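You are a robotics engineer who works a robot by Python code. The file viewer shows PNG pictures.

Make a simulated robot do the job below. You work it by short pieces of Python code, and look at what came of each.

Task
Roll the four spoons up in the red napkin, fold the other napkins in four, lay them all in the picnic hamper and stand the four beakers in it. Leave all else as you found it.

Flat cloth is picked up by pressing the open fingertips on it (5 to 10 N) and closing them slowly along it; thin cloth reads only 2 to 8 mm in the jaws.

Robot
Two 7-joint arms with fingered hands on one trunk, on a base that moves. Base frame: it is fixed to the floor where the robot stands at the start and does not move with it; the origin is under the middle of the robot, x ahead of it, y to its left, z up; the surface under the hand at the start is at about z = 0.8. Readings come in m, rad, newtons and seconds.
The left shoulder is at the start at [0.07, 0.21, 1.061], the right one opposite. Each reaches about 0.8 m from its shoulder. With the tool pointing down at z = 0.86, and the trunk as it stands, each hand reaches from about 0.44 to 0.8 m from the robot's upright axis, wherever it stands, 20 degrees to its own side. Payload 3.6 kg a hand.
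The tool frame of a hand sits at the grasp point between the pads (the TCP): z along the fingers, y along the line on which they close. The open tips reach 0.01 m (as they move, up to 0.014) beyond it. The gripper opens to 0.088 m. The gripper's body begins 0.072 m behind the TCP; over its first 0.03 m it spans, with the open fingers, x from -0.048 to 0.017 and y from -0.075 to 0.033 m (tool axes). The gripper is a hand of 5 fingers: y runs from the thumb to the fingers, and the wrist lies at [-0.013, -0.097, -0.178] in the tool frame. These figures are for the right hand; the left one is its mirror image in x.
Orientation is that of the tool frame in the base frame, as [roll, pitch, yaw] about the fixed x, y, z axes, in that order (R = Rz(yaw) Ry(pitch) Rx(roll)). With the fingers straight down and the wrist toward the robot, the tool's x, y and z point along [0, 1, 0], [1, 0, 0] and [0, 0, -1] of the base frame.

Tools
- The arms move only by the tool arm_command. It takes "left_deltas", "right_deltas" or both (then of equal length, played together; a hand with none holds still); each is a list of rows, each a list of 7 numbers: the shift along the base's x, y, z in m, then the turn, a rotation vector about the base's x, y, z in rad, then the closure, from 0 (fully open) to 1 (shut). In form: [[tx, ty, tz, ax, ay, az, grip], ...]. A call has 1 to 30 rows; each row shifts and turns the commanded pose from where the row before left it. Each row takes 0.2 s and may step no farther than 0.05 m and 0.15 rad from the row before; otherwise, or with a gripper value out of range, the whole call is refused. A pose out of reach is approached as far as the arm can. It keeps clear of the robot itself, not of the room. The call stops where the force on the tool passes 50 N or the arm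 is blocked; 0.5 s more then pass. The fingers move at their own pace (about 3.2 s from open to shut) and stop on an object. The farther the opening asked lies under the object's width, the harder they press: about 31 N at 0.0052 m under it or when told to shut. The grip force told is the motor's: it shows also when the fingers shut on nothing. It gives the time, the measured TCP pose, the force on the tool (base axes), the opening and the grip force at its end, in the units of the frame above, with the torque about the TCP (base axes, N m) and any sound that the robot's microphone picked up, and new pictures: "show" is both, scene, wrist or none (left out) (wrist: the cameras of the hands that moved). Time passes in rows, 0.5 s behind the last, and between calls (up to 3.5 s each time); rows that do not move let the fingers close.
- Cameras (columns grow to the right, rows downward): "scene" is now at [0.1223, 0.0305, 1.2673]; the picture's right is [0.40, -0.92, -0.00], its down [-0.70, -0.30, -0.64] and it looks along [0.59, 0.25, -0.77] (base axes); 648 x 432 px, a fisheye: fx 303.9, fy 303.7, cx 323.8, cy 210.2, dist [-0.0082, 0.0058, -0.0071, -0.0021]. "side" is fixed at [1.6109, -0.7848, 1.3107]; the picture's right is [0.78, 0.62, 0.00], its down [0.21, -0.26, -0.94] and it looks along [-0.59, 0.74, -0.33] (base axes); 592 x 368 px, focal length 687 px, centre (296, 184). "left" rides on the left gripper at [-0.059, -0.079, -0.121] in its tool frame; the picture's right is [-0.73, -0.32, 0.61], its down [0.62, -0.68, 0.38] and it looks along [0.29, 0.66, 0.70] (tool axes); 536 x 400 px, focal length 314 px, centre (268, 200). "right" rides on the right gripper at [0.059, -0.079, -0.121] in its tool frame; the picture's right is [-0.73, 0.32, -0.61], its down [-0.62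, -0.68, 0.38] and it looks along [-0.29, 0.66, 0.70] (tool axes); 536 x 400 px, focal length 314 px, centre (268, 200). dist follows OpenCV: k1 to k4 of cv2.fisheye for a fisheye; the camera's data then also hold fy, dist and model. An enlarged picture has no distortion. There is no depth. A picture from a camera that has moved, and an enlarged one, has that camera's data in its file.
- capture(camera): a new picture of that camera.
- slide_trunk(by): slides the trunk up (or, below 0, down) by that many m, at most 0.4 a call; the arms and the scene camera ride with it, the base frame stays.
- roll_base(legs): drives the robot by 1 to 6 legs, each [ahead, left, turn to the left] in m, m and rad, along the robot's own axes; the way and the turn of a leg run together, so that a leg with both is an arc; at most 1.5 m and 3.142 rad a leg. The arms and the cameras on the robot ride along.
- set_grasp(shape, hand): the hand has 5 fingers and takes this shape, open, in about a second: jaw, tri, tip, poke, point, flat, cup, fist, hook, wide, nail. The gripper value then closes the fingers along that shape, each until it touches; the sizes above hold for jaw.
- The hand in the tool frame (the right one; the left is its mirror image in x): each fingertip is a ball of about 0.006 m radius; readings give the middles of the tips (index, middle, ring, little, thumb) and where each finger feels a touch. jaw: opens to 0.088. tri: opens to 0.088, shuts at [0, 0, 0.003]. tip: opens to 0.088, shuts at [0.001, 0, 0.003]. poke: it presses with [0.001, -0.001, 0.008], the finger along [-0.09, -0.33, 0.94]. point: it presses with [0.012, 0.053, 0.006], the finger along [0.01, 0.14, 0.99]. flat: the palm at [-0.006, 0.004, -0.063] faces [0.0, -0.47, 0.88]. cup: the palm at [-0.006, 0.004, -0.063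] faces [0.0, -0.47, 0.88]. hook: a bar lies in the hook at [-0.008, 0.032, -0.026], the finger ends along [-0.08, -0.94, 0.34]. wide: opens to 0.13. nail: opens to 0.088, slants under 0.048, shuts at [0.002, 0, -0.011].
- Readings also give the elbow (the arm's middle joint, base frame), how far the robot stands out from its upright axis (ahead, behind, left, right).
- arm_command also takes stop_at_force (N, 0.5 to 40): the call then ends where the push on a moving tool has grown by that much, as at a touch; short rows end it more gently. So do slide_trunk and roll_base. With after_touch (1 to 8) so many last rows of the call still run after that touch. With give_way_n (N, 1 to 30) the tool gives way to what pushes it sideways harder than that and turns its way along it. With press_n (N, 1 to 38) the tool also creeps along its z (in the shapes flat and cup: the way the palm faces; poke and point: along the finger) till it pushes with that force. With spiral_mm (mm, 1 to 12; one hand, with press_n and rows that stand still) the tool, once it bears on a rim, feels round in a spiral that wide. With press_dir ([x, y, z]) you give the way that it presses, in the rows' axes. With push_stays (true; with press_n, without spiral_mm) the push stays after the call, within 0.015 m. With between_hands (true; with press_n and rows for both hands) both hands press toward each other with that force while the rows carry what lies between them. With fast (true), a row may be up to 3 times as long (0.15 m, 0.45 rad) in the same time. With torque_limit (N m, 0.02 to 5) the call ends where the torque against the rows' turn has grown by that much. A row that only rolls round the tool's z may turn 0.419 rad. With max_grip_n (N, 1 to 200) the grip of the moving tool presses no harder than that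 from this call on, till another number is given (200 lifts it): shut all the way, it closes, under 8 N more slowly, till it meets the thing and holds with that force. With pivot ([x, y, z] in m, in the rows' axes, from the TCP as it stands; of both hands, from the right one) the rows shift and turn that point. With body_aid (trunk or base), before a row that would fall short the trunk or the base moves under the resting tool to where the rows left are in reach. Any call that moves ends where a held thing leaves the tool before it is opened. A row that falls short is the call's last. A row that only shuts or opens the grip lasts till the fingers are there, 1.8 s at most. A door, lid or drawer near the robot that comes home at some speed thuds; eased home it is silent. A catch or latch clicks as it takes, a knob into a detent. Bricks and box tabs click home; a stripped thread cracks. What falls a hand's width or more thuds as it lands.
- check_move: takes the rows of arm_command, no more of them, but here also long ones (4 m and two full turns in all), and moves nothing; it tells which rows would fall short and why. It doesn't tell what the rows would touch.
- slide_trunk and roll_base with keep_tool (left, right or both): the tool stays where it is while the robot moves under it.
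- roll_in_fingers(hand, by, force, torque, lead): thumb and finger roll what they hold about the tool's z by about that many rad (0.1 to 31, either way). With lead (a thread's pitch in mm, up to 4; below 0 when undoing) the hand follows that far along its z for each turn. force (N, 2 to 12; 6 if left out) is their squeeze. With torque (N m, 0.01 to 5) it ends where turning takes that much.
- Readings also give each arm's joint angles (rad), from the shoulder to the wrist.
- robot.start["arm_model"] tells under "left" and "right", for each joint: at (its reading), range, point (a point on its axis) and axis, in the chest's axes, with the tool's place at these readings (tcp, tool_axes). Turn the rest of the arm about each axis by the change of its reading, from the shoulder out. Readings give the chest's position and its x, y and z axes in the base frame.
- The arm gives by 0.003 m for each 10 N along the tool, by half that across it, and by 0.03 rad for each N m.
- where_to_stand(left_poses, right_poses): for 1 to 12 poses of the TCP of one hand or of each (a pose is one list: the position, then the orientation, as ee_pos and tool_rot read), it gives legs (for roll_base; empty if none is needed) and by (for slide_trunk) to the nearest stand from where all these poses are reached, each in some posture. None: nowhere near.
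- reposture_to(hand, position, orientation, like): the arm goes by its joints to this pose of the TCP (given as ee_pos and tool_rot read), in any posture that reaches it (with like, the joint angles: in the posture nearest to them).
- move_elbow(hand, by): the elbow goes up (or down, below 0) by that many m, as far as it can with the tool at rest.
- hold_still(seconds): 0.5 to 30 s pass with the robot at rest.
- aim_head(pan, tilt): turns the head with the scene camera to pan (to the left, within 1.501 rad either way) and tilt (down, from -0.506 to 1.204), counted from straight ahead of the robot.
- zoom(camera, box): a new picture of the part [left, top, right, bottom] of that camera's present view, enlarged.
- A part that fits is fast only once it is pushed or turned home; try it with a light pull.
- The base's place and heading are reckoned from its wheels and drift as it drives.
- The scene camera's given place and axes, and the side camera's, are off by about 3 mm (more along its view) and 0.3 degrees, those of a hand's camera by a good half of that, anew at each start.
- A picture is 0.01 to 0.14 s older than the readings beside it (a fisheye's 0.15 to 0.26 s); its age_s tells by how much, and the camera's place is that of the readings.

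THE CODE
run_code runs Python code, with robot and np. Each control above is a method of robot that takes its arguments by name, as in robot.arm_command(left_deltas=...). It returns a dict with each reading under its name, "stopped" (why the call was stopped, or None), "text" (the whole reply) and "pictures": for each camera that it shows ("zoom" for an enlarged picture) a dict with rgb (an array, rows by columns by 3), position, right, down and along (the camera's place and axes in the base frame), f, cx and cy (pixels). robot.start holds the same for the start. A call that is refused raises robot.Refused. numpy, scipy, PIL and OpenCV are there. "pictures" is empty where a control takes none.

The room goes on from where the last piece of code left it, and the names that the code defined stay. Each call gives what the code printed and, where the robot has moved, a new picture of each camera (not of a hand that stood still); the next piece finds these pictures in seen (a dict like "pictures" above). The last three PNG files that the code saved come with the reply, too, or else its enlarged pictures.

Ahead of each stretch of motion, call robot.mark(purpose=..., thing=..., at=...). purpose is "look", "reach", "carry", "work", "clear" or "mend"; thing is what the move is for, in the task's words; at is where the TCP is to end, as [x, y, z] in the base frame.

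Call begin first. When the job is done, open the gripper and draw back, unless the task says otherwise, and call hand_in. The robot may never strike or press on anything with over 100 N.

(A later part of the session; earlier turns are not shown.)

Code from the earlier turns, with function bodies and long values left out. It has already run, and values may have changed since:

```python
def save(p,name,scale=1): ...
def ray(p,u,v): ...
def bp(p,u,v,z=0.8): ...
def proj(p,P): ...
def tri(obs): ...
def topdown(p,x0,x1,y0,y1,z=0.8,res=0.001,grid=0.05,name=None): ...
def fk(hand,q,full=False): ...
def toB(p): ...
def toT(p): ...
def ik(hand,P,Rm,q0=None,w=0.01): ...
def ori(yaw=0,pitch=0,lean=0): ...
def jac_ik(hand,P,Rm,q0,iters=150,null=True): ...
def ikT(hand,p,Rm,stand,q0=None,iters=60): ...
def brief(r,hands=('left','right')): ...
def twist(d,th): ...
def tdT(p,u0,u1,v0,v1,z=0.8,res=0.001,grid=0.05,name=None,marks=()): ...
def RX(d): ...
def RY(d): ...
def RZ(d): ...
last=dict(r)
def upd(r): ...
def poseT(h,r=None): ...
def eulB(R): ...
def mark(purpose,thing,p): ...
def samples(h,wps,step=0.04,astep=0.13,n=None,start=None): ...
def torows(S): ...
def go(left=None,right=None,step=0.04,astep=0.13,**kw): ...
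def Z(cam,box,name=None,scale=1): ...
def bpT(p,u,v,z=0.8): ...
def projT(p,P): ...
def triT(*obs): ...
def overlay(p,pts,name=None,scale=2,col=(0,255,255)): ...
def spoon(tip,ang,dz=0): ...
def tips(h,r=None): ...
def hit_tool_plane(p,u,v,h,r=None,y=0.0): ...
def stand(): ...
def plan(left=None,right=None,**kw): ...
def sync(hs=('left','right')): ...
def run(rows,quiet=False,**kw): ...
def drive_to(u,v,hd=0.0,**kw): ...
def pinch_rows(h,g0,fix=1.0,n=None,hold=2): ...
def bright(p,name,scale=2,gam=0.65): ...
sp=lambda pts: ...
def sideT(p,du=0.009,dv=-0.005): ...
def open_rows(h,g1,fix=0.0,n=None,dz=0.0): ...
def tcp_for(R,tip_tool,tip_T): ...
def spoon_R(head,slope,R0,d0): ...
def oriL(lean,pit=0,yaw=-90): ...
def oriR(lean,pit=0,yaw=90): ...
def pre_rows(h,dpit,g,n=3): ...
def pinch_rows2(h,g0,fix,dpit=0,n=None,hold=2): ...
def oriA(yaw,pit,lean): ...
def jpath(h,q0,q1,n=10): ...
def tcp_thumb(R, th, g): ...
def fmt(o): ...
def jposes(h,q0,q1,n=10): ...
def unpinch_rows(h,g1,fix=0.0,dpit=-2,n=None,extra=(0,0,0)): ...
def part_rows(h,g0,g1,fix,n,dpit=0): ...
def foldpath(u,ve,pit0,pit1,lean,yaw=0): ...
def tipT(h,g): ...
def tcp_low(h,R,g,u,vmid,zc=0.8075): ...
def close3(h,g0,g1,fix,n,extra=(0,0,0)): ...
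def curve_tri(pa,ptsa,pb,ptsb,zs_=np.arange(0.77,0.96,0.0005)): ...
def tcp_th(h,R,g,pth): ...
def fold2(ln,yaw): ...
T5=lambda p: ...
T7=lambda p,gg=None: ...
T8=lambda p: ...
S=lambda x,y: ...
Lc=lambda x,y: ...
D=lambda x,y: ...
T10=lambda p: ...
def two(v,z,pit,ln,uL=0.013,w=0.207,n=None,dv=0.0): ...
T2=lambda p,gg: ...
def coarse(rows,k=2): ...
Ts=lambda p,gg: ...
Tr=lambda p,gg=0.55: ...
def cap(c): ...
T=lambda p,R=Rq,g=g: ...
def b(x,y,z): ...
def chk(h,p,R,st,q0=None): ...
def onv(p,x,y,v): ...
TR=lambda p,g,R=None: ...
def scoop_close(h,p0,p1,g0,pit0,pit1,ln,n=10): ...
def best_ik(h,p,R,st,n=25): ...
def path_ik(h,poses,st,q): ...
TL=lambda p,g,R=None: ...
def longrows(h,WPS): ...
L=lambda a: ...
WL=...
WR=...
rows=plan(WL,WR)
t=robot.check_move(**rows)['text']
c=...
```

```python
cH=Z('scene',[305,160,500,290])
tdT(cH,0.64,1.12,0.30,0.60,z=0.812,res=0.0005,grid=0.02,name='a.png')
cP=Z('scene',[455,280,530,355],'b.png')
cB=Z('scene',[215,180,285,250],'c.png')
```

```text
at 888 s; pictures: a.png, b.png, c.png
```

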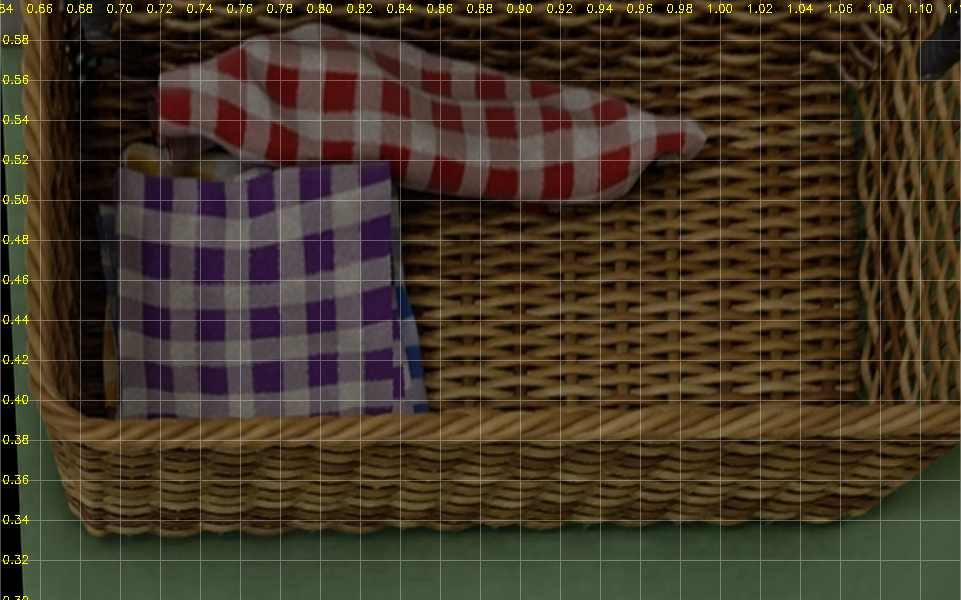

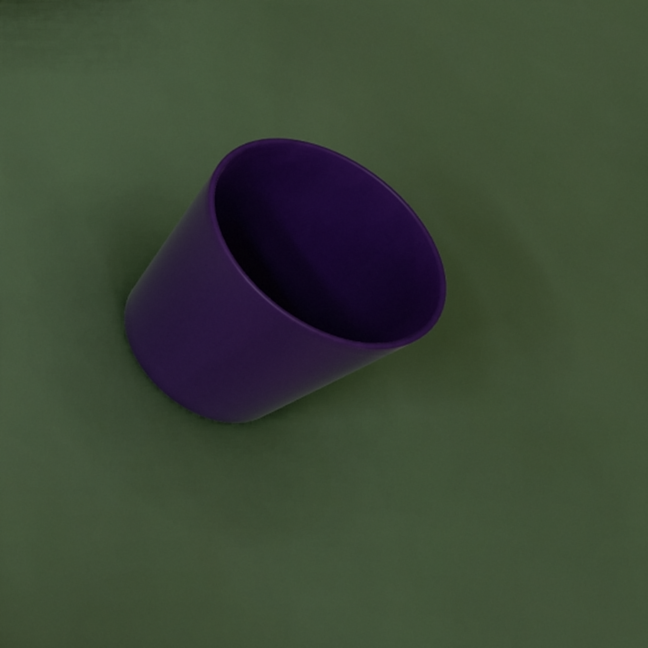

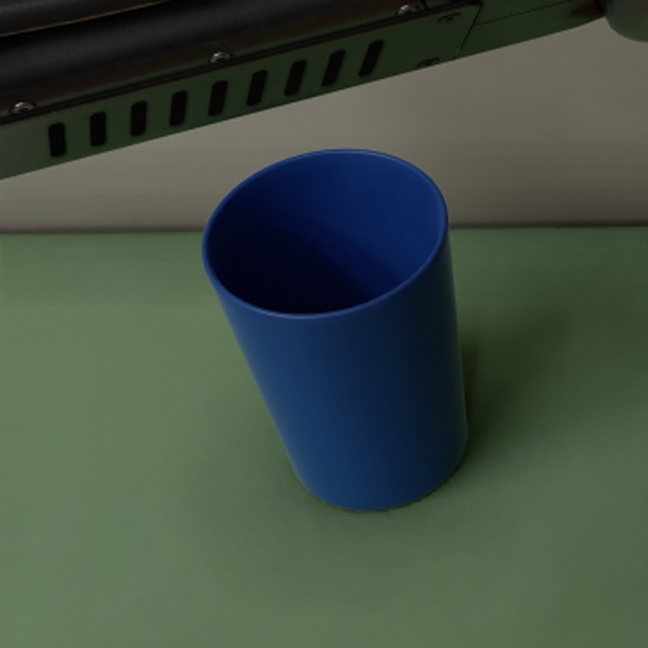

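```python
from scipy.optimize import least_squares
def fitbk(p,rim,base,zb=0.80,h0=0.10,fixh=False):
    def res(x):
        h=h0 if fixh else x[2]
        a=[np.linalg.norm(bpT(p,*q,zb+h)[:2]-x[:2])-x[3] for q in rim]
        b=[np.linalg.norm(bpT(p,*q,zb)[:2]-x[:2])-x[4] for q in base]
        return np.array(a+b+[0.01*(x[2]-h0),0.01*(x[4]-0.0275)])
    c0=np.mean([bpT(p,*q,zb+h0)[:2] for q in rim],0)
    s=least_squares(res,[*c0,h0,0.037,0.0275],diff_step=None,x_scale=0.01,jac='3-point')
    return s.x,np.abs(s.fun).max()
np.set_printoptions(precision=4,suppress=True)
rimP=[(272,138),(230,152),(209,190),(215,240),(250,295),(320,338),(380,349),(430,330),(446,285),(425,222),(370,170),(320,146)]
baseP=[(124,325),(135,360),(170,397),(215,420),(250,420)]
rimB=[(345,149),(400,158),(440,190),(449,220),(430,265),(380,303),(305,319),(240,305),(202,255),(220,205),(275,163)]
baseB=[(305,488),(335,506),(375,511),(420,499),(455,470),(467,440)]
print(fitbk(cP,rimP,baseP)); print(fitbk(cB,rimB,baseB))
print(fitbk(cP,rimP,baseP,fixh=True)); print(fitbk(cB,rimB,baseB,fixh=True))
bright(Z('side',[395,195,475,295]),'a.png',1.5)
print(robot.start['arm_model']['left'].keys() if isinstance(robot.start['arm_model']['left'],dict) else robot.start['arm_model']['left'])
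print(robot.start['arm_model'])
```

```text
(array([1.0516, 0.1831, 0.0981, 0.0376, 0.029 ]), np.float64(0.001561192026039146))
(array([0.5102, 0.4854, 0.0993, 0.0366, 0.0286]), np.float64(0.00035098998115251634))
(array([1.0504, 0.1822, 0.1   , 0.0374, 0.0279]), np.float64(0.0016319298780227212))
(array([0.5104, 0.4848, 0.1   , 0.0366, 0.0281]), np.float64(0.0003741841491836165))
dict_keys(['at', 'range', 'point', 'axis', 'slides', 'tcp', 'tool_axes'])
{'left': {'at': [-0.60598, 0.10629, -0.20804, 1.36171, 0.48747, -0.64839, 0.50423], 'range': [[-1.15192, 2.96706], [-0.40143, 2.56563], [-2.56563, 2.56563], [0.03491, 2.51327], [-2.86234, 2.86234], [-1.41372, 1.41372], [-3.00197, 3.00197]], 'point': [[0.0687, 0.1424, 0.0002], [0.0687, 0.2103, 0.0002], [0.0166, 0.2201, -0.0751], [-0.0817, 0.2369, -0.2674], [-0.0412, 0.2245, -0.3554], [0.089, 0.189, -0.5003], [0.0932, 0.1704, -0.5519]], 'axis': [[0.0, -1.0, 0.0], [0.8227, 0.0, -0.5685], [0.5653, -0.1062, 0.8181], [-0.229, -0.9729, 0.032], [-0.6578, 0.1789, 0.7316], [0.1337, -0.9282, 0.3472], [-0.0768, 0.3396, 0.9374]], 'slides': [False, False, False, False, False, False, False], 'tcp': [0.0882, 0.0945, -0.6798], 'tool_axes': [[-0.5944, 0.7393, -0.3165], [0.6855, 0.26, -0.68], [-0.4205, -0.6211, -0.6614]]}, 'right': {'at': [2.056, 0.48887, -1.87152, 1.98985, 1.2795, -1.29224, 1.56242], 'range': [[-1.15192, 2.96706], [-0.40143, 2.56563], [-2.56563, 2.56563], [0.03491, 2.51327], [-2.86234, 2.86234], [-1.41372, 1.41372], [-3.00197, 3.00197]], 'point': [[0.0687, -0.1424, 0.0002], [0.0687, -0.2103, 0.0002], [0.1405, -0.2535, 0.0382], [0.3237, -0.3298, 0.1253], [0.3667, -0.2427, 0.1156], [0.4006, -0.0523, 0.0729], [0.4337, -0.0523, 0.029]], 'axis': [[0.0, -1.0, 0.0], [0.4675, 0.0, -0.884], [0.7805, -0.4696, 0.4127], [-0.3235, 0.2615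, 0.9094], [0.1711, 0.9614, -0.2156], [0.7985, -0.0071, 0.602], [0.602, -0.0003, -0.7985]], 'slides': [False, False, False, False, False, False, False], 'tcp': [0.4975, -0.0398, -0.1049], 'tool_axes': [[-0.0008, 1.0, -0.001], [1.0, 0.0008, 0.0002], [0.0002, -0.001, -1.0]]}}
at 888 s; pictures: a.png
```

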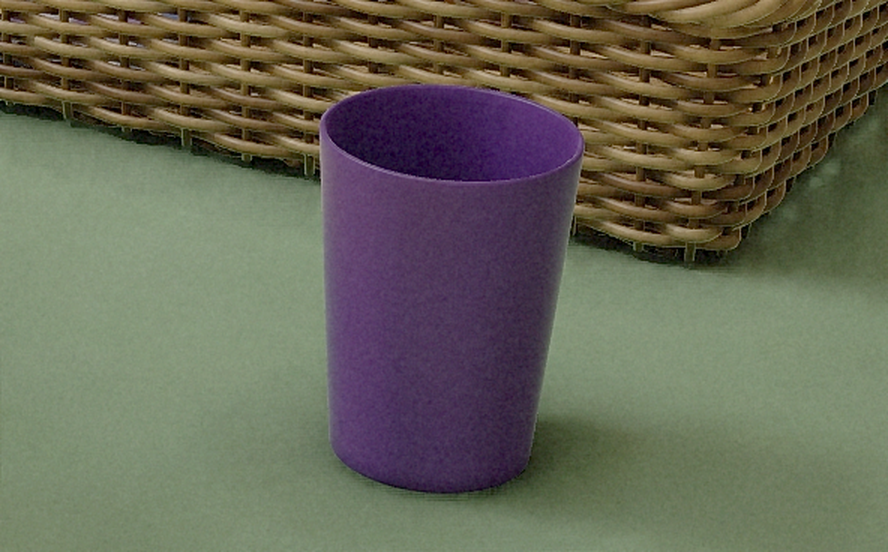

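```python
print([ (k,v) for k,v in last.items() if 'stands' in k or 'trunk' in k])
qL=np.array(last['left_joint angles']); qR=np.array(last['right_joint angles'])
for zc in (1.2,1.13):
    st=(0.6896,-0.1675,-0.27,zc)
    for lean in (20,30,40):
        for pit in (0,5):
            out=[]
            for pos,yaws in (((1.0,0.38,0.89),(-70,-90)),((0.90,0.457,0.89),(-70,-90)),((0.51,0.485,0.88),(-20,-45)),((0.234,0.503,0.88),(0,-25))):
                for y in yaws:
                    q,ep,er,mg,el=ikT('left',pos,oriA(y,pit,lean),st,qL,150)
                    out.append('%s y%d e%.3f m%.2f q4 %.2f q6 %.2f'%(pos[:2],y,ep,mg,q[3],q[5]))
            print(zc,lean,pit); print('    '+'\n    '.join(' | '.join(out[i:i+4]) for i in (0,4)))
```

```text
[('trunk travel left (down, up)', [-0.736, 0.204]), ('stands out', [0.7, 0.27, 0.35, 0.53])]
1.2 20 0
    (1.0, 0.38) y-70 e0.089 m0.00 q4 0.61 q6 -0.70 | (1.0, 0.38) y-90 e0.073 m0.00 q4 0.53 q6 -0.68 | (0.9, 0.457) y-70 e0.011 m0.00 q4 0.39 q6 -0.64 | (0.9, 0.457) y-90 e0.015 m0.00 q4 0.28 q6 -0.70
    (0.51, 0.485) y-20 e0.000 m0.53 q4 1.37 q6 -0.88 | (0.51, 0.485) y-45 e0.000 m0.77 q4 1.36 q6 -0.64 | (0.234, 0.503) y0 e0.000 m0.71 q4 0.93 q6 -0.70 | (0.234, 0.503) y-25 e0.000 m0.82 q4 0.85 q6 -0.56
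1.2 20 5
    (1.0, 0.38) y-70 e0.068 m0.00 q4 0.63 q6 -0.68 | (1.0, 0.38) y-90 e0.053 m0.00 q4 0.54 q6 -0.53 | (0.9, 0.457) y-70 e0.000 m0.04 q4 0.48 q6 -0.57 | (0.9, 0.457) y-90 e0.008 m0.00 q4 0.25 q6 -0.67
    (0.51, 0.485) y-20 e0.000 m0.55 q4 1.43 q6 -0.86 | (0.51, 0.485) y-45 e0.000 m0.86 q4 1.40 q6 -0.56 | (0.234, 0.503) y0 e0.000 m0.77 q4 1.02 q6 -0.64 | (0.234, 0.503) y-25 e0.000 m0.88 q4 0.91 q6 -0.46
1.2 30 0
    (1.0, 0.38) y-70 e0.092 m0.00 q4 0.67 q6 -0.80 | (1.0, 0.38) y-90 e0.057 m0.00 q4 0.62 q6 -0.64 | (0.9, 0.457) y-70 e0.000 m0.02 q4 0.54 q6 -0.63 | (0.9, 0.457) y-90 e0.000 m0.06 q4 0.46 q6 -0.57
    (0.51, 0.485) y-20 e0.000 m0.42 q4 1.39 q6 -0.99 | (0.51, 0.485) y-45 e0.000 m0.71 q4 1.45 q6 -0.70 | (0.234, 0.503) y0 e0.000 m0.63 q4 0.98 q6 -0.78 | (0.234, 0.503) y-25 e0.000 m0.92 q4 1.02 q6 -0.49
1.2 30 5
    (1.0, 0.38) y-70 e0.068 m0.00 q4 0.72 q6 -0.75 | (1.0, 0.38) y-90 e0.038 m0.00 q4 0.63 q6 -0.55 | (0.9, 0.457) y-70 e0.000 m0.11 q4 0.68 q6 -0.58 | (0.9, 0.457) y-90 e0.000 m0.13 q4 0.57 q6 -0.50
    (0.51, 0.485) y-20 e0.000 m0.42 q4 1.44 q6 -0.99 | (0.51, 0.485) y-45 e0.000 m0.78 q4 1.48 q6 -0.64 | (0.234, 0.503) y0 e0.000 m0.66 q4 1.06 q6 -0.76 | (0.234, 0.503) y-25 e0.000 m0.97 q4 1.07 q6 -0.40
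1.2 40 0
    (1.0, 0.38) y-70 e0.094 m0.00 q4 0.74 q6 -0.80 | (1.0, 0.38) y-90 e0.043 m0.00 q4 0.71 q6 -0.54 | (0.9, 0.457) y-70 e0.000 m0.06 q4 0.68 q6 -0.67 | (0.9, 0.457) y-90 e0.000 m0.17 q4 0.74 q6 -0.48
    (0.51, 0.485) y-20 e0.000 m0.31 q4 1.38 q6 -1.10 | (0.51, 0.485) y-45 e0.000 m0.62 q4 1.51 q6 -0.80 | (0.234, 0.503) y0 e0.000 m0.53 q4 1.01 q6 -0.88 | (0.234, 0.503) y-25 e0.000 m0.89 q4 1.13 q6 -0.52
1.2 40 5
    (1.0, 0.38) y-70 e0.080 m0.00 q4 0.74 q6 -0.80 | (1.0, 0.38) y-90 e0.015 m0.00 q4 0.74 q6 -0.49 | (0.9, 0.457) y-70 e0.000 m0.12 q4 0.78 q6 -0.64 | (0.9, 0.457) y-90 e0.000 m0.22 q4 0.79 q6 -0.40
    (0.51, 0.485) y-20 e0.000 m0.29 q4 1.43 q6 -1.12 | (0.51, 0.485) y-45 e0.000 m0.66 q4 1.54 q6 -0.75 | (0.234, 0.503) y0 e0.000 m0.54 q4 1.07 q6 -0.87 | (0.234, 0.503) y-25 e0.000 m0.96 q4 1.16 q6 -0.46
1.13 20 0
    (1.0, 0.38) y-70 e0.072 m0.00 q4 0.69 q6 -0.88 | (1.0, 0.38) y-90 e0.055 m0.00 q4 0.61 q6 -0.80 | (0.9, 0.457) y-70 e0.000 m0.04 q4 0.53 q6 -0.76 | (0.9, 0.457) y-90 e0.005 m0.00 q4 0.32 q6 -0.82
    (0.51, 0.485) y-20 e0.000 m0.49 q4 1.47 q6 -0.93 | (0.51, 0.485) y-45 e0.000 m0.69 q4 1.45 q6 -0.72 | (0.234, 0.503) y0 e0.000 m0.60 q4 1.05 q6 -0.81 | (0.234, 0.503) y-25 e0.000 m0.73 q4 0.99 q6 -0.68
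1.13 20 5
    (1.0, 0.38) y-70 e0.049 m0.00 q4 0.73 q6 -0.70 | (1.0, 0.38) y-90 e0.036 m0.00 q4 0.62 q6 -0.63 | (0.9, 0.457) y-70 e0.000 m0.14 q4 0.70 q6 -0.68 | (0.9, 0.457) y-90 e0.000 m0.05 q4 0.39 q6 -0.77
    (0.51, 0.485) y-20 e0.000 m0.50 q4 1.53 q6 -0.91 | (0.51, 0.485) y-45 e0.000 m0.76 q4 1.50 q6 -0.66 | (0.234, 0.503) y0 e0.000 m0.65 q4 1.14 q6 -0.76 | (0.234, 0.503) y-25 e0.000 m0.83 q4 1.05 q6 -0.59
1.13 30 0
    (1.0, 0.38) y-70 e0.077 m0.00 q4 0.77 q6 -0.83 | (1.0, 0.38) y-90 e0.038 m0.00 q4 0.72 q6 -0.75 | (0.9, 0.457) y-70 e0.000 m0.11 q4 0.75 q6 -0.76 | (0.9, 0.457) y-90 e0.000 m0.16 q4 0.70 q6 -0.66
    (0.51, 0.485) y-20 e0.000 m0.39 q4 1.49 q6 -1.03 | (0.51, 0.485) y-45 e0.000 m0.64 q4 1.55 q6 -0.77 | (0.234, 0.503) y0 e0.000 m0.53 q4 1.11 q6 -0.88 | (0.234, 0.503) y-25 e0.000 m0.78 q4 1.15 q6 -0.63
1.13 30 5
    (1.0, 0.38) y-70 e0.053 m0.00 q4 0.80 q6 -0.80 | (1.0, 0.38) y-90 e0.009 m0.00 q4 0.75 q6 -0.62 | (0.9, 0.457) y-70 e0.000 m0.17 q4 0.86 q6 -0.70 | (0.9, 0.457) y-90 e0.000 m0.21 q4 0.78 q6 -0.59
    (0.51, 0.485) y-20 e0.000 m0.39 q4 1.55 q6 -1.03 | (0.51, 0.485) y-45 e0.000 m0.69 q4 1.59 q6 -0.72 | (0.234, 0.503) y0 e0.000 m0.56 q4 1.19 q6 -0.85 | (0.234, 0.503) y-25 e0.000 m0.87 q4 1.20 q6 -0.54
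1.13 40 0
    (1.0, 0.38) y-70 e0.083 m0.00 q4 0.83 q6 -0.90 | (1.0, 0.38) y-90 e0.013 m0.00 q4 0.84 q6 -0.68 | (0.9, 0.457) y-70 e0.000 m0.13 q4 0.87 q6 -0.80 | (0.9, 0.457) y-90 e0.000 m0.24 q4 0.91 q6 -0.59
    (0.51, 0.485) y-20 e0.000 m0.29 q4 1.50 q6 -1.13 | (0.51, 0.485) y-45 e0.000 m0.56 q4 1.62 q6 -0.86 | (0.234, 0.503) y0 e0.000 m0.45 q4 1.15 q6 -0.96 | (0.234, 0.503) y-25 e0.000 m0.77 q4 1.26 q6 -0.64
1.13 40 5
    (1.0, 0.38) y-70 e0.063 m0.00 q4 0.86 q6 -0.87 | (1.0, 0.38) y-90 e0.000 m0.02 q4 0.89 q6 -0.62 | (0.9, 0.457) y-70 e0.000 m0.18 q4 0.95 q6 -0.76 | (0.9, 0.457) y-90 e0.000 m0.28 q4 0.96 q6 -0.51
    (0.51, 0.485) y-20 e0.000 m0.27 q4 1.55 q6 -1.14 | (0.51, 0.485) y-45 e0.000 m0.59 q4 1.66 q6 -0.82 | (0.234, 0.503) y0 e0.000 m0.46 q4 1.22 q6 -0.96 | (0.234, 0.503) y-25 e0.000 m0.84 q4 1.30 q6 -0.58
at 888 s; pictures: none, as the robot has not moved
```

```python
def tst(h,items,lean,pit,zc,q0):
    st=(0.6896,-0.1675,-0.27,zc); out=[]
    for pos,yaws in items:
        for y in yaws:
            q,ep,er,mg,el=ikT(h,pos,oriA(y,pit,lean),st,q0,150)
            out.append('%s y%d e%.3f m%.2f q4 %.2f q6 %.2f elz %.2f'%(pos[:2],y,ep,mg,q[3],q[5],el[2]))
    print(h,zc,lean,pit); print('    '+'\n    '.join(' | '.join(out[i:i+3]) for i in range(0,len(out),3)))
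for lean,pit in ((25,0),(25,5),(30,3),(35,0)):
    tst('left',(((0.914,0.386,0.89),(-70,-85,-100)),((0.884,0.461,0.89),(-60,-75,-90))),lean,pit,1.2,qL)
for lean,pit in ((-25,0),(-25,5),(-30,3)):
    tst('right',(((0.51,0.485,0.88),(55,70,85)),((1.015,0.388,0.89),(45,60,75))),lean,pit,1.2,qR)
for lean,pit in ((0,0),(-10,0),(-25,0)):
    tst('right',(((1.051,0.183,0.88),(-30,-10,10)),((1.02,0.475,0.89),(-10,10,30))),lean,pit,1.2,qR)
```

```text
left 1.2 25 0
    (0.914, 0.386) y-70 e0.000 m0.17 q4 0.99 q6 -0.81 elz 1.11 | (0.914, 0.386) y-85 e0.000 m0.21 q4 0.98 q6 -0.69 elz 1.11 | (0.914, 0.386) y-100 e0.000 m0.22 q4 0.88 q6 -0.66 elz 1.11
    (0.884, 0.461) y-60 e0.000 m0.02 q4 0.51 q6 -0.70 elz 1.12 | (0.884, 0.461) y-75 e0.000 m0.08 q4 0.53 q6 -0.62 elz 1.12 | (0.884, 0.461) y-90 e0.000 m0.00 q4 0.28 q6 -0.67 elz 1.12
left 1.2 25 5
    (0.914, 0.386) y-70 e0.000 m0.22 q4 1.07 q6 -0.75 elz 1.10 | (0.914, 0.386) y-85 e0.000 m0.27 q4 1.04 q6 -0.61 elz 1.10 | (0.914, 0.386) y-100 e0.000 m0.26 q4 0.92 q6 -0.59 elz 1.10
    (0.884, 0.461) y-60 e0.000 m0.12 q4 0.68 q6 -0.66 elz 1.11 | (0.884, 0.461) y-75 e0.000 m0.16 q4 0.67 q6 -0.55 elz 1.11 | (0.884, 0.461) y-90 e0.000 m0.12 q4 0.46 q6 -0.60 elz 1.11
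left 1.2 30 3
    (0.914, 0.386) y-70 e0.000 m0.20 q4 1.07 q6 -0.82 elz 1.10 | (0.914, 0.386) y-85 e0.000 m0.26 q4 1.08 q6 -0.65 elz 1.10 | (0.914, 0.386) y-100 e0.000 m0.27 q4 1.00 q6 0.46 elz 1.12
    (0.884, 0.461) y-60 e0.000 m0.09 q4 0.67 q6 -0.71 elz 1.11 | (0.884, 0.461) y-75 e0.000 m0.17 q4 0.72 q6 -0.57 elz 1.11 | (0.884, 0.461) y-90 e0.000 m0.17 q4 0.62 q6 -0.53 elz 1.11
left 1.2 35 0
    (0.914, 0.386) y-70 e0.000 m0.16 q4 1.06 q6 -0.88 elz 1.09 | (0.914, 0.386) y-85 e0.000 m0.25 q4 1.10 q6 -0.70 elz 1.09 | (0.914, 0.386) y-100 e0.000 m0.04 q4 1.06 q6 0.02 elz 1.22
    (0.884, 0.461) y-60 e0.000 m0.04 q4 0.62 q6 -0.76 elz 1.11 | (0.884, 0.461) y-75 e0.000 m0.15 q4 0.74 q6 -0.62 elz 1.10 | (0.884, 0.461) y-90 e0.000 m0.19 q4 0.71 q6 -0.52 elz 1.11
right 1.2 -25 0
    (0.51, 0.485) y55 e0.019 m0.00 q4 0.38 q6 -0.65 elz 1.12 | (0.51, 0.485) y70 e0.009 m0.00 q4 0.31 q6 -0.57 elz 1.12 | (0.51, 0.485) y85 e0.010 m0.00 q4 0.22 q6 -0.61 elz 1.12
    (1.015, 0.388) y45 e0.000 m0.74 q4 1.77 q6 -0.56 elz 1.16 | (1.015, 0.388) y60 e0.000 m0.83 q4 1.68 q6 -0.47 elz 1.16 | (1.015, 0.388) y75 e0.000 m0.82 q4 1.55 q6 -0.59 elz 1.15
right 1.2 -25 5
    (0.51, 0.485) y55 e0.003 m0.00 q4 0.40 q6 -0.58 elz 1.11 | (0.51, 0.485) y70 e0.000 m0.04 q4 0.37 q6 -0.50 elz 1.11 | (0.51, 0.485) y85 e0.006 m0.00 q4 0.19 q6 0.59 elz 1.12
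    (1.015, 0.388) y45 e0.000 m0.73 q4 1.78 q6 -0.45 elz 1.15 | (1.015, 0.388) y60 e0.000 m0.84 q4 1.67 q6 -0.38 elz 1.15 | (1.015, 0.388) y75 e0.000 m0.80 q4 1.52 q6 -0.60 elz 1.14
right 1.2 -30 3
    (0.51, 0.485) y55 e0.009 m0.00 q4 0.43 q6 -0.63 elz 1.11 | (0.51, 0.485) y70 e0.000 m0.06 q4 0.46 q6 -0.51 elz 1.11 | (0.51, 0.485) y85 e0.000 m0.01 q4 0.26 q6 0.52 elz 1.11
    (1.015, 0.388) y45 e0.000 m0.69 q4 1.82 q6 -0.52 elz 1.15 | (1.015, 0.388) y60 e0.000 m0.78 q4 1.73 q6 -0.35 elz 1.15 | (1.015, 0.388) y75 e0.000 m0.88 q4 1.60 q6 -0.48 elz 1.15
right 1.2 0 0
    (1.051, 0.183) y-30 e0.000 m0.09 q4 2.42 q6 -1.18 elz 1.19 | (1.051, 0.183) y-10 e0.000 m0.13 q4 2.38 q6 -0.83 elz 1.20 | (1.051, 0.183) y10 e0.000 m0.21 q4 2.30 q6 -0.53 elz 1.21
    (1.02, 0.475) y-10 e0.000 m0.63 q4 1.32 q6 -0.79 elz 1.16 | (1.02, 0.475) y10 e0.000 m0.77 q4 1.24 q6 -0.65 elz 1.15 | (1.02, 0.475) y30 e0.000 m0.72 q4 1.07 q6 -0.69 elz 1.15
right 1.2 -10 0
    (1.051, 0.183) y-30 e0.000 m0.00 q4 2.42 q6 -1.41 elz 1.18 | (1.051, 0.183) y-10 e0.000 m0.09 q4 2.42 q6 -1.09 elz 1.19 | (1.051, 0.183) y10 e0.000 m0.13 q4 2.38 q6 -0.74 elz 1.21
    (1.02, 0.475) y-10 e0.000 m0.51 q4 1.32 q6 -0.90 elz 1.17 | (1.02, 0.475) y10 e0.000 m0.69 q4 1.32 q6 -0.73 elz 1.16 | (1.02, 0.475) y30 e0.000 m0.80 q4 1.23 q6 -0.62 elz 1.15
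right 1.2 -25 0
    (1.051, 0.183) y-30 e0.027 m0.00 q4 2.34 q6 -1.41 elz 1.23 | (1.051, 0.183) y-10 e0.000 m0.00 q4 2.44 q6 -1.41 elz 1.20 | (1.051, 0.183) y10 e0.000 m0.06 q4 2.46 q6 -1.10 elz 1.18
    (1.02, 0.475) y-10 e0.000 m0.35 q4 1.29 q6 -1.07 elz 1.18 | (1.02, 0.475) y10 e0.000 m0.53 q4 1.40 q6 -0.88 elz 1.16 | (1.02, 0.475) y30 e0.000 m0.76 q4 1.41 q6 -0.65 elz 1.15
at 888 s; pictures: none, as the robot has not moved
```

```python
for lean,pit in ((-35,3),(-35,6),(-40,3)):
    tst('right',(((0.51,0.485,0.88),(65,75,85)),((1.015,0.388,0.89),(45,60,75))),lean,pit,1.2,qR)
tst('right',(((1.051,0.183,0.88),(20,30,45)),((1.051,0.183,0.97),(20,30,45)),((1.045,0.27,1.02),(10,20,30))),0,0,1.2,qR)
tst('left',(((0.244,0.377,0.88),(-10,-25,-40)),((0.234,0.501,0.88),(-10,-25,-40))),30,3,1.2,qL)
def tcp_bk(h,R,c,z,xoff=0.003):
    # TCP such that the beaker's axis lies xoff toward the little finger
    s=1 if h=='right' else -1
    x=R[:,0]*s; x=np.array([x[0],x[1],0]); x/=np.linalg.norm(x)
    return np.array([c[0],c[1],z])+x*xoff
RP=oriA(28,0,0); RY_=oriA(-22,3,30)
pP=tcp_bk('right',RP,(1.051,0.183),0.88); pY=tcp_bk('left',RY_,(0.244,0.377),0.88)
WL=[((0.55,0.43,0.985),oriA(-8,4,8),0.15,5),((0.34,0.385,0.975),oriA(-18,3,24),0,7),(pY+[0,0,0.06],RY_,0,5)]
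WR=[((1.02,0.36,0.98),oriA(8,3,3),0.15,5),((1.045,0.235,0.97),oriA(22,1,1),0,7),(pP+[0,0,0.055],RP,0,5)]
rows=plan(WL,WR); t=robot.check_move(**rows)['text']; print(t)
```

```text
right 1.2 -35 3
    (0.51, 0.485) y65 e0.000 m0.06 q4 0.54 q6 -0.57 elz 1.10 | (0.51, 0.485) y75 e0.000 m0.12 q4 0.58 q6 -0.48 elz 1.10 | (0.51, 0.485) y85 e0.000 m0.14 q4 0.53 q6 0.43 elz 1.10
    (1.015, 0.388) y45 e0.000 m0.65 q4 1.86 q6 -0.56 elz 1.15 | (1.015, 0.388) y60 e0.000 m0.74 q4 1.78 q6 -0.30 elz 1.16 | (1.015, 0.388) y75 e0.000 m0.78 q4 1.65 q6 0.31 elz 1.16
right 1.2 -35 6
    (0.51, 0.485) y65 e0.000 m0.11 q4 0.62 q6 -0.55 elz 1.09 | (0.51, 0.485) y75 e0.000 m0.16 q4 0.64 q6 -0.44 elz 1.09 | (0.51, 0.485) y85 e0.000 m0.17 q4 0.58 q6 0.37 elz 1.10
    (1.015, 0.388) y45 e0.000 m0.65 q4 1.86 q6 -0.51 elz 1.15 | (1.015, 0.388) y60 e0.000 m0.74 q4 1.77 q6 -0.22 elz 1.16 | (1.015, 0.388) y75 e0.000 m0.76 q4 1.63 q6 0.30 elz 1.16
right 1.2 -40 3
    (0.51, 0.485) y65 e0.000 m0.07 q4 0.59 q6 -0.60 elz 1.09 | (0.51, 0.485) y75 e0.000 m0.15 q4 0.66 q6 -0.49 elz 1.09 | (0.51, 0.485) y85 e0.000 m0.19 q4 0.65 q6 -0.40 elz 1.09
    (1.015, 0.388) y45 e0.000 m0.62 q4 1.89 q6 -0.61 elz 1.14 | (1.015, 0.388) y60 e0.000 m0.70 q4 1.81 q6 -0.29 elz 1.15 | (1.015, 0.388) y75 e0.000 m0.51 q4 1.69 q6 0.14 elz 1.18
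right 1.2 0 0
    (1.051, 0.183) y20 e0.000 m0.27 q4 2.25 q6 -0.43 elz 1.21 | (1.051, 0.183) y30 e0.000 m0.32 q4 2.19 q6 -0.40 elz 1.21 | (1.051, 0.183) y45 e0.000 m0.42 q4 2.10 q6 -0.49 elz 1.21
    (1.051, 0.183) y20 e0.000 m0.15 q4 2.36 q6 -0.68 elz 1.22 | (1.051, 0.183) y30 e0.000 m0.22 q4 2.30 q6 -0.69 elz 1.22 | (1.051, 0.183) y45 e0.000 m0.31 q4 2.20 q6 -0.77 elz 1.22
    (1.045, 0.27) y10 e0.000 m0.33 q4 2.19 q6 -0.98 elz 1.20 | (1.045, 0.27) y20 e0.000 m0.38 q4 2.13 q6 -0.93 elz 1.20 | (1.045, 0.27) y30 e0.000 m0.45 q4 2.07 q6 -0.92 elz 1.20
left 1.2 30 3
    (0.244, 0.377) y-10 e0.000 m0.60 q4 1.73 q6 -0.81 elz 1.15 | (0.244, 0.377) y-25 e0.000 m0.81 q4 1.71 q6 -0.54 elz 1.16 | (0.244, 0.377) y-40 e0.000 m0.88 q4 1.63 q6 -0.31 elz 1.16
    (0.234, 0.501) y-10 e0.000 m0.78 q4 1.08 q6 -0.64 elz 1.13 | (0.234, 0.501) y-25 e0.000 m0.97 q4 1.06 q6 -0.44 elz 1.13 | (0.234, 0.501) y-40 e0.000 m0.92 q4 0.96 q6 -0.41 elz 1.13
every row is in reach
left fingertips at the last pose, as now bent (base frame): [[0.37, 0.279, 0.935], [0.359, 0.282, 0.942], [0.349, 0.285, 0.952], [0.344, 0.287, 0.968], [0.346, 0.213, 0.934]]
right fingertips at the last pose, as now bent (base frame): [[1.151, 0.152, 0.932], [1.163, 0.16, 0.932], [1.174, 0.168, 0.935], [1.183, 0.176, 0.945], [1.193, 0.097, 0.933]]
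at 888 s; pictures: scene, side
```

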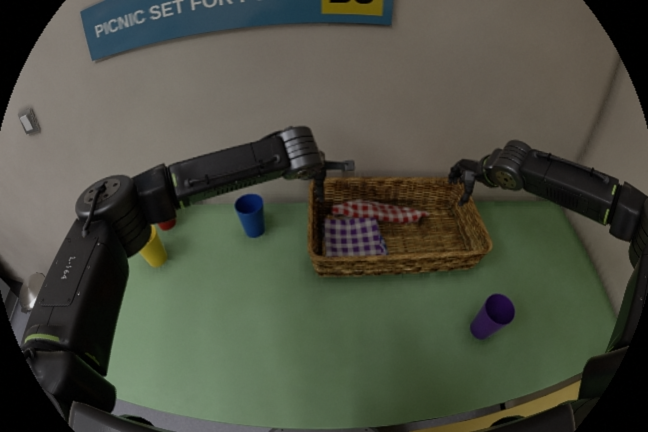

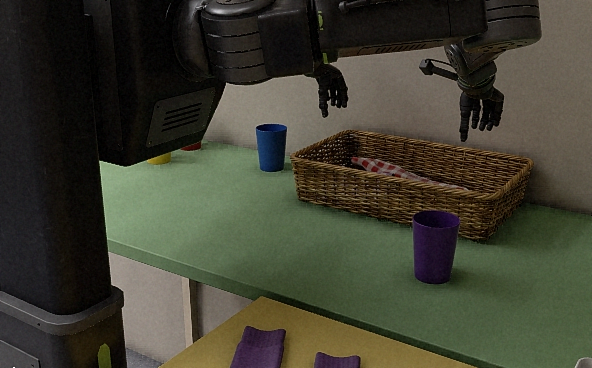

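```python
mark('reach','purple beaker',pP)
r=run(rows)
wr=cap('right'); wl=cap('left')
bright(wr,'a.png',2,0.7); bright(wl,'b.png',2,0.7)
cY=Z('scene',[115,180,205,280],'c.png')
```

```text
t 892.7 stopped None base [0.8474, -0.255, 1.658] chest z 1.2005
  left T [0.2481 0.3763 0.9385] F [2.3, -0.4, 0.1] w 0.0869 g 0.1 q [1.501, 1.372, -1.831, 1.81, 0.686, -0.679, 0.393] elb [ 0.19 -0.01  1.19]
  right T [1.0491 0.1818 0.9349] F [0.0, 0.2, -1.3] w 0.0856 g 0.1 q [1.838, 1.908, -2.112, 2.293, 1.367, -0.768, -0.089] elb [ 1.2  -0.17  1.17]
  > left joints allow a turn about the tool's z of: [2.269, -1.047]
  > right joints allow a turn about the tool's z of: [0.698, -1.745]
at 893 s; pictures: scene, right, left, side, a.png, b.png, c.png
```

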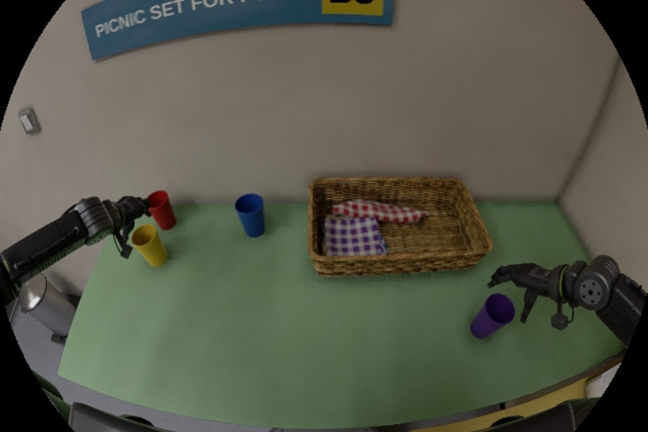

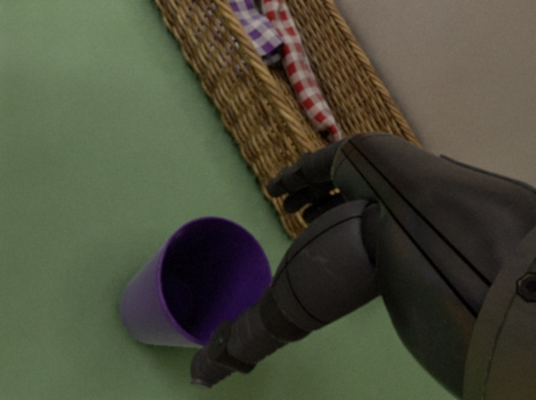

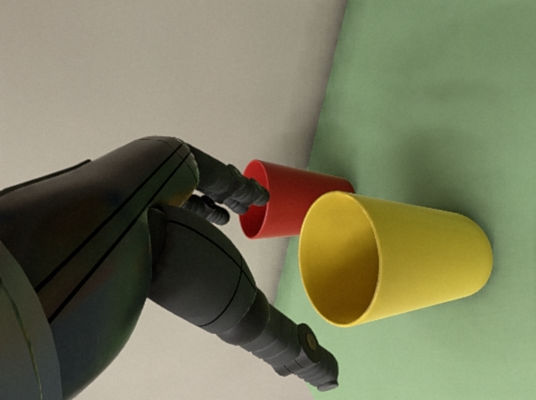

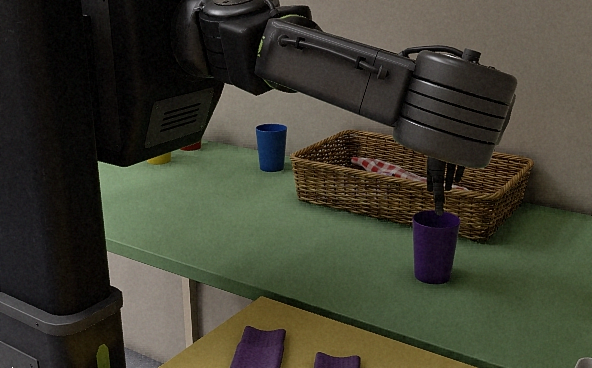

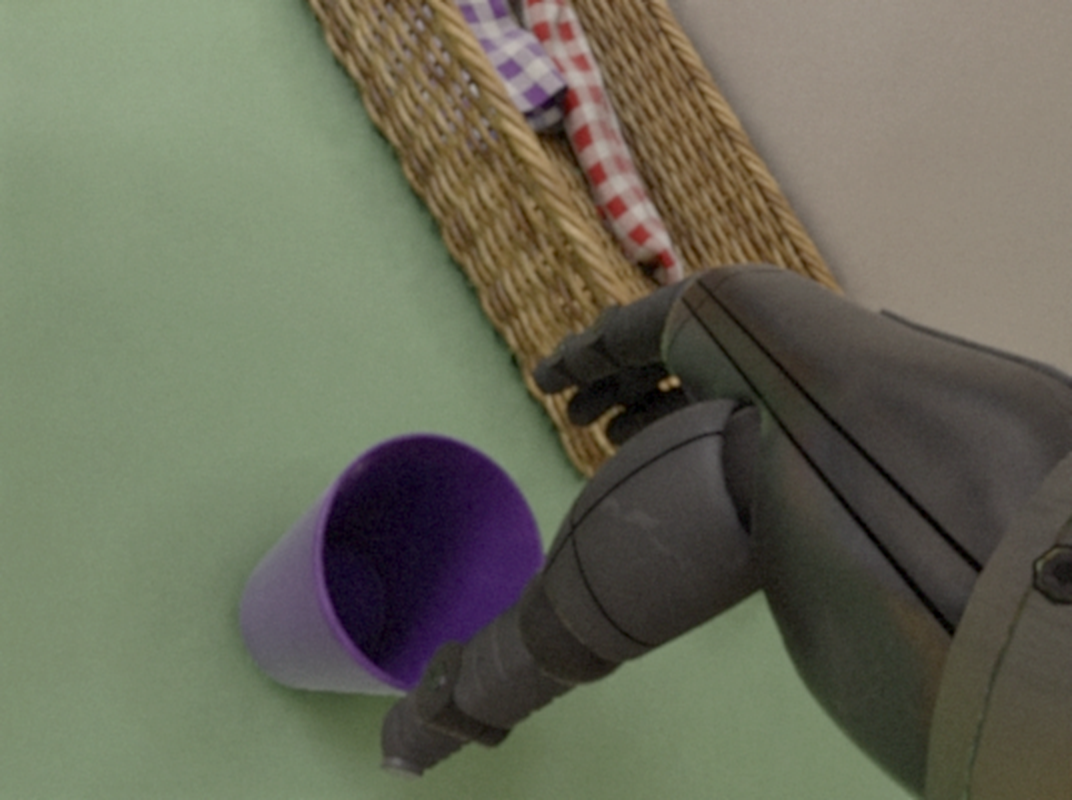

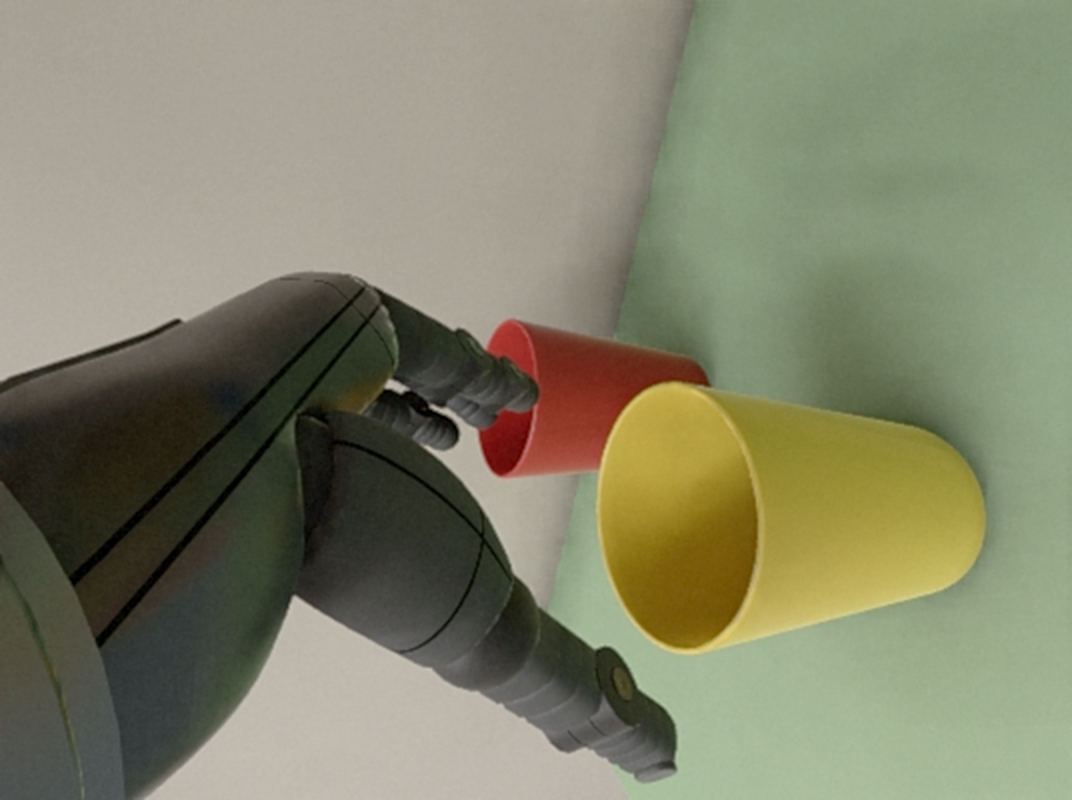

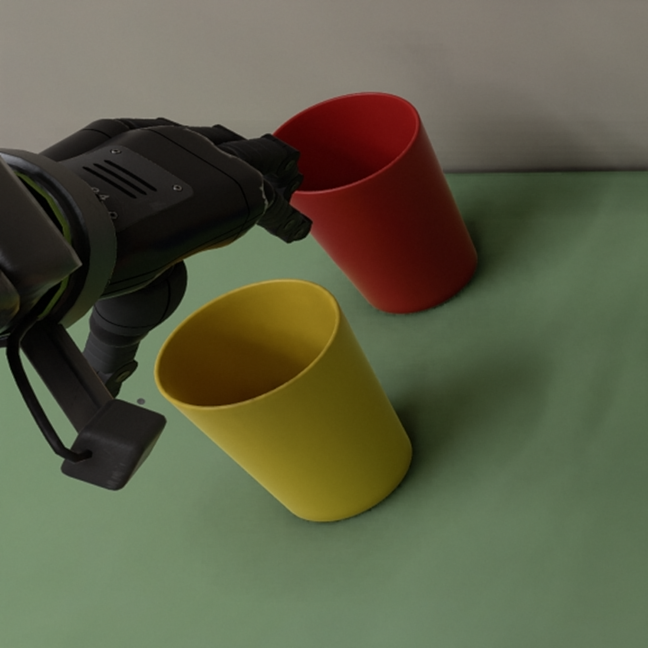

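```python
h2=lambda a:[(x/2,y/2) for x,y in a]
rp=h2([(420,433),(370,450),(335,490),(316,550),(323,610),(355,662),(395,687),(470,447),(515,487),(542,545)])
bp_=h2([(243,600),(243,635),(262,672),(290,687)])
print('purple wrist',fitbk(wr,rp,bp_,h0=0.099,fixh=True),fitbk(wr,rp,bp_,h0=0.099))
ry=h2([(675,381),(630,402),(604,455),(597,520),(612,585),(650,638),(690,654),(730,635),(757,580),(763,510),(748,440),(715,396)])
by=h2([(945,442),(975,475),(986,520),(975,562),(950,586)])
print('yellow wrist',fitbk(wl,ry,by,h0=0.099,fixh=True),fitbk(wl,ry,by,h0=0.099))
rr=h2([(513,320),(492,335),(531,345),(537,420),(524,460),(503,477),(483,455),(479,432)])
print('red wrist',fitbk(wl,rr,h2([(700,367),(710,385)]),h0=0.099,fixh=True))
ry=[(290,279),(240,288),(185,322),(155,370),(170,402),(205,410),(260,398),(315,365),(340,320),(328,291)]
by=[(300,515),(325,521),(365,511),(400,483),(412,452)]
print('yellow scene',fitbk(cY,ry,by,h0=0.099,fixh=True),fitbk(cY,ry,by,h0=0.099))
rr=[(375,92),(330,99),(290,118),(410,103),(420,130),(400,162),(360,184),(315,193)]
br=[(378,309),(405,313),(445,302),(472,278),(478,260)]
print('red scene',fitbk(cY,rr,br,h0=0.099,fixh=True),fitbk(cY,rr,br,h0=0.099))
print('hamper base near',[bpT(wr,x/2,y/2,0.80)[:2] for x,y in ((312,8),(400,160),(480,305),(570,450))])
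print('hamper rim near',[bpT(wr,x/2,y/2,0.897)[:2] for x,y in ((445,20),(520,135),(590,255))])
cH=Z('scene',[305,160,500,290]); bright(cH,'a.png',2,0.7)
print(tips('right'),tips('left'))
```

```text
purple wrist (array([1.0507, 0.182 , 0.099 , 0.0364, 0.0281]), np.float64(0.0007699385859222807)) (array([1.0508, 0.183 , 0.0974, 0.0367, 0.0289]), np.float64(0.0007522254447243429))
yellow wrist (array([0.2446, 0.3849, 0.099 , 0.0375, 0.0295]), np.float64(0.0008285226138139215)) (array([0.2446, 0.3851, 0.0989, 0.0375, 0.0296]), np.float64(0.0008479554041784694))
red wrist (array([0.2303, 0.5128, 0.099 , 0.0366, 0.0279]), np.float64(0.001137913571904202))
yellow scene (array([0.2472, 0.3772, 0.099 , 0.0364, 0.0282]), np.float64(0.0008180944565605933)) (array([0.2476, 0.3768, 0.0995, 0.0364, 0.0278]), np.float64(0.0007795052391413315))
red scene (array([0.2329, 0.5043, 0.099 , 0.0368, 0.0283]), np.float64(0.001055963304105352)) (array([0.2327, 0.5046, 0.0988, 0.0368, 0.0285]), np.float64(0.0010397453383331756))
hamper base near [array([0.7403, 0.3455]), array([0.8491, 0.3472]), array([0.9496, 0.3458]), array([1.0497, 0.3518])]
hamper rim near [array([0.8468, 0.3186]), array([0.9093, 0.3246]), array([0.9738, 0.325 ])]
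[[1.0215 0.2231 0.9333]
 [1.0346 0.2309 0.9322]
 [1.0451 0.2377 0.9341]
 [1.0591 0.2401 0.9501]
 [1.0724 0.138  0.9332]] [[0.2664 0.4177 0.9341]
 [0.2574 0.4263 0.9432]
 [0.2487 0.4305 0.9523]
 [0.2441 0.4278 0.9732]
 [0.2296 0.3305 0.9357]]
at 893 s; pictures: a.png
```

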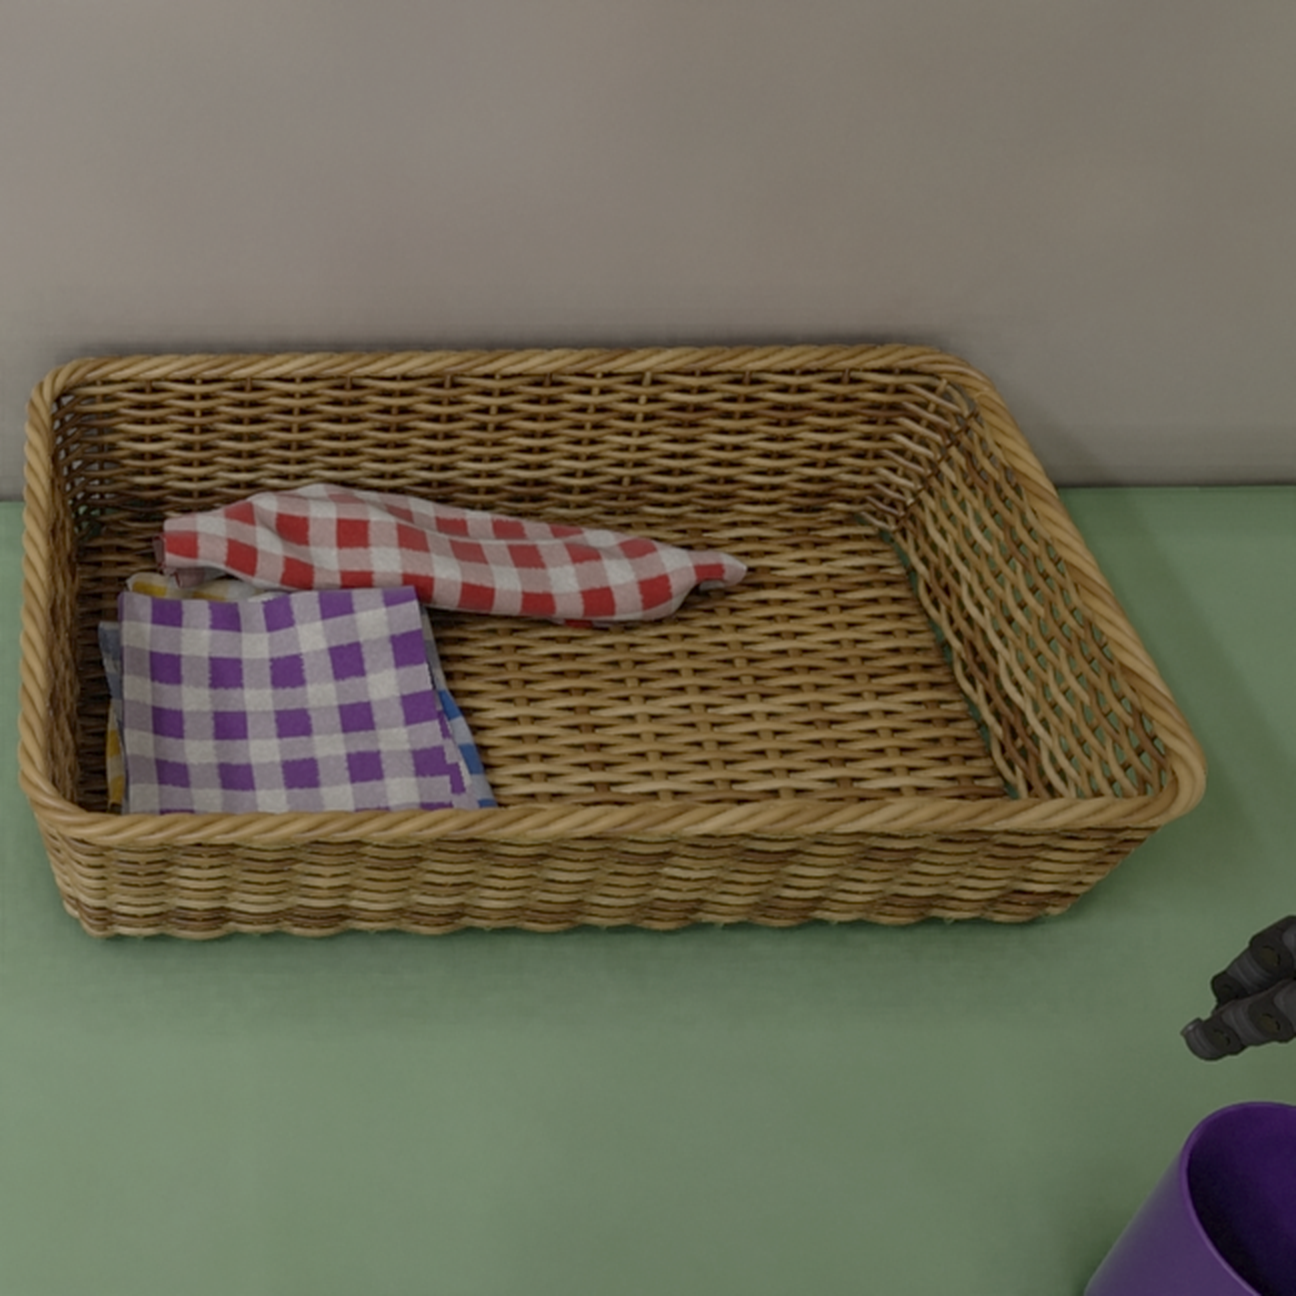

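```python
pP=tcp_bk('right',RP,(1.0507,0.1825),0.879)
mark('reach','purple beaker',pP)
r=go(right=[(pP,RP,0,5)],stop_at_force=5)
if not r['stopped']:
    r=run({'right_deltas':[[0,0,0,0,0,0,0.32]]+[[0,0,0,0,0,0,0.32]]*2},max_grip_n=6)
    print(tips('right'))
bright(cap('right'),'a.png',1.5,0.7); bright(Z('side',[385,150,495,295]),'b.png',1.5)
```

```text
t 895.5 stopped None base [0.8474, -0.255, 1.658] chest z 1.2002
  right T [1.0491 0.1812 0.8791] F [0.0, -0.1, -1.0] w 0.0856 g 0.1 q [1.703, 1.812, -2.218, 2.215, 1.227, -0.538, -0.016] elb [ 1.21 -0.15  1.18]
  > right joints allow a turn about the tool's z of: [1.222, -2.618]
t 896.7 stopped None base [0.8474, -0.255, 1.658] chest z 1.2002
  right T [1.049  0.1812 0.8791] F [-0.1, -0.2, -0.7] w 0.0718 g 5.5 q [1.703, 1.812, -2.218, 2.215, 1.227, -0.536, -0.014] elb [ 1.21 -0.15  1.18]
  > right_touch: [[0.0048, 0.0368, -0.021], -, -, -, [-0.0005, -0.0343, -0.021]]
  > right joints allow a turn about the tool's z of: [1.222, -2.618]
[[1.0262 0.2136 0.8761]
 [1.0375 0.2231 0.8751]
 [1.0522 0.2249 0.8788]
 [1.0617 0.2311 0.8897]
 [1.0686 0.1458 0.8753]]
at 897 s; pictures: scene, right, side, a.png, b.png
```

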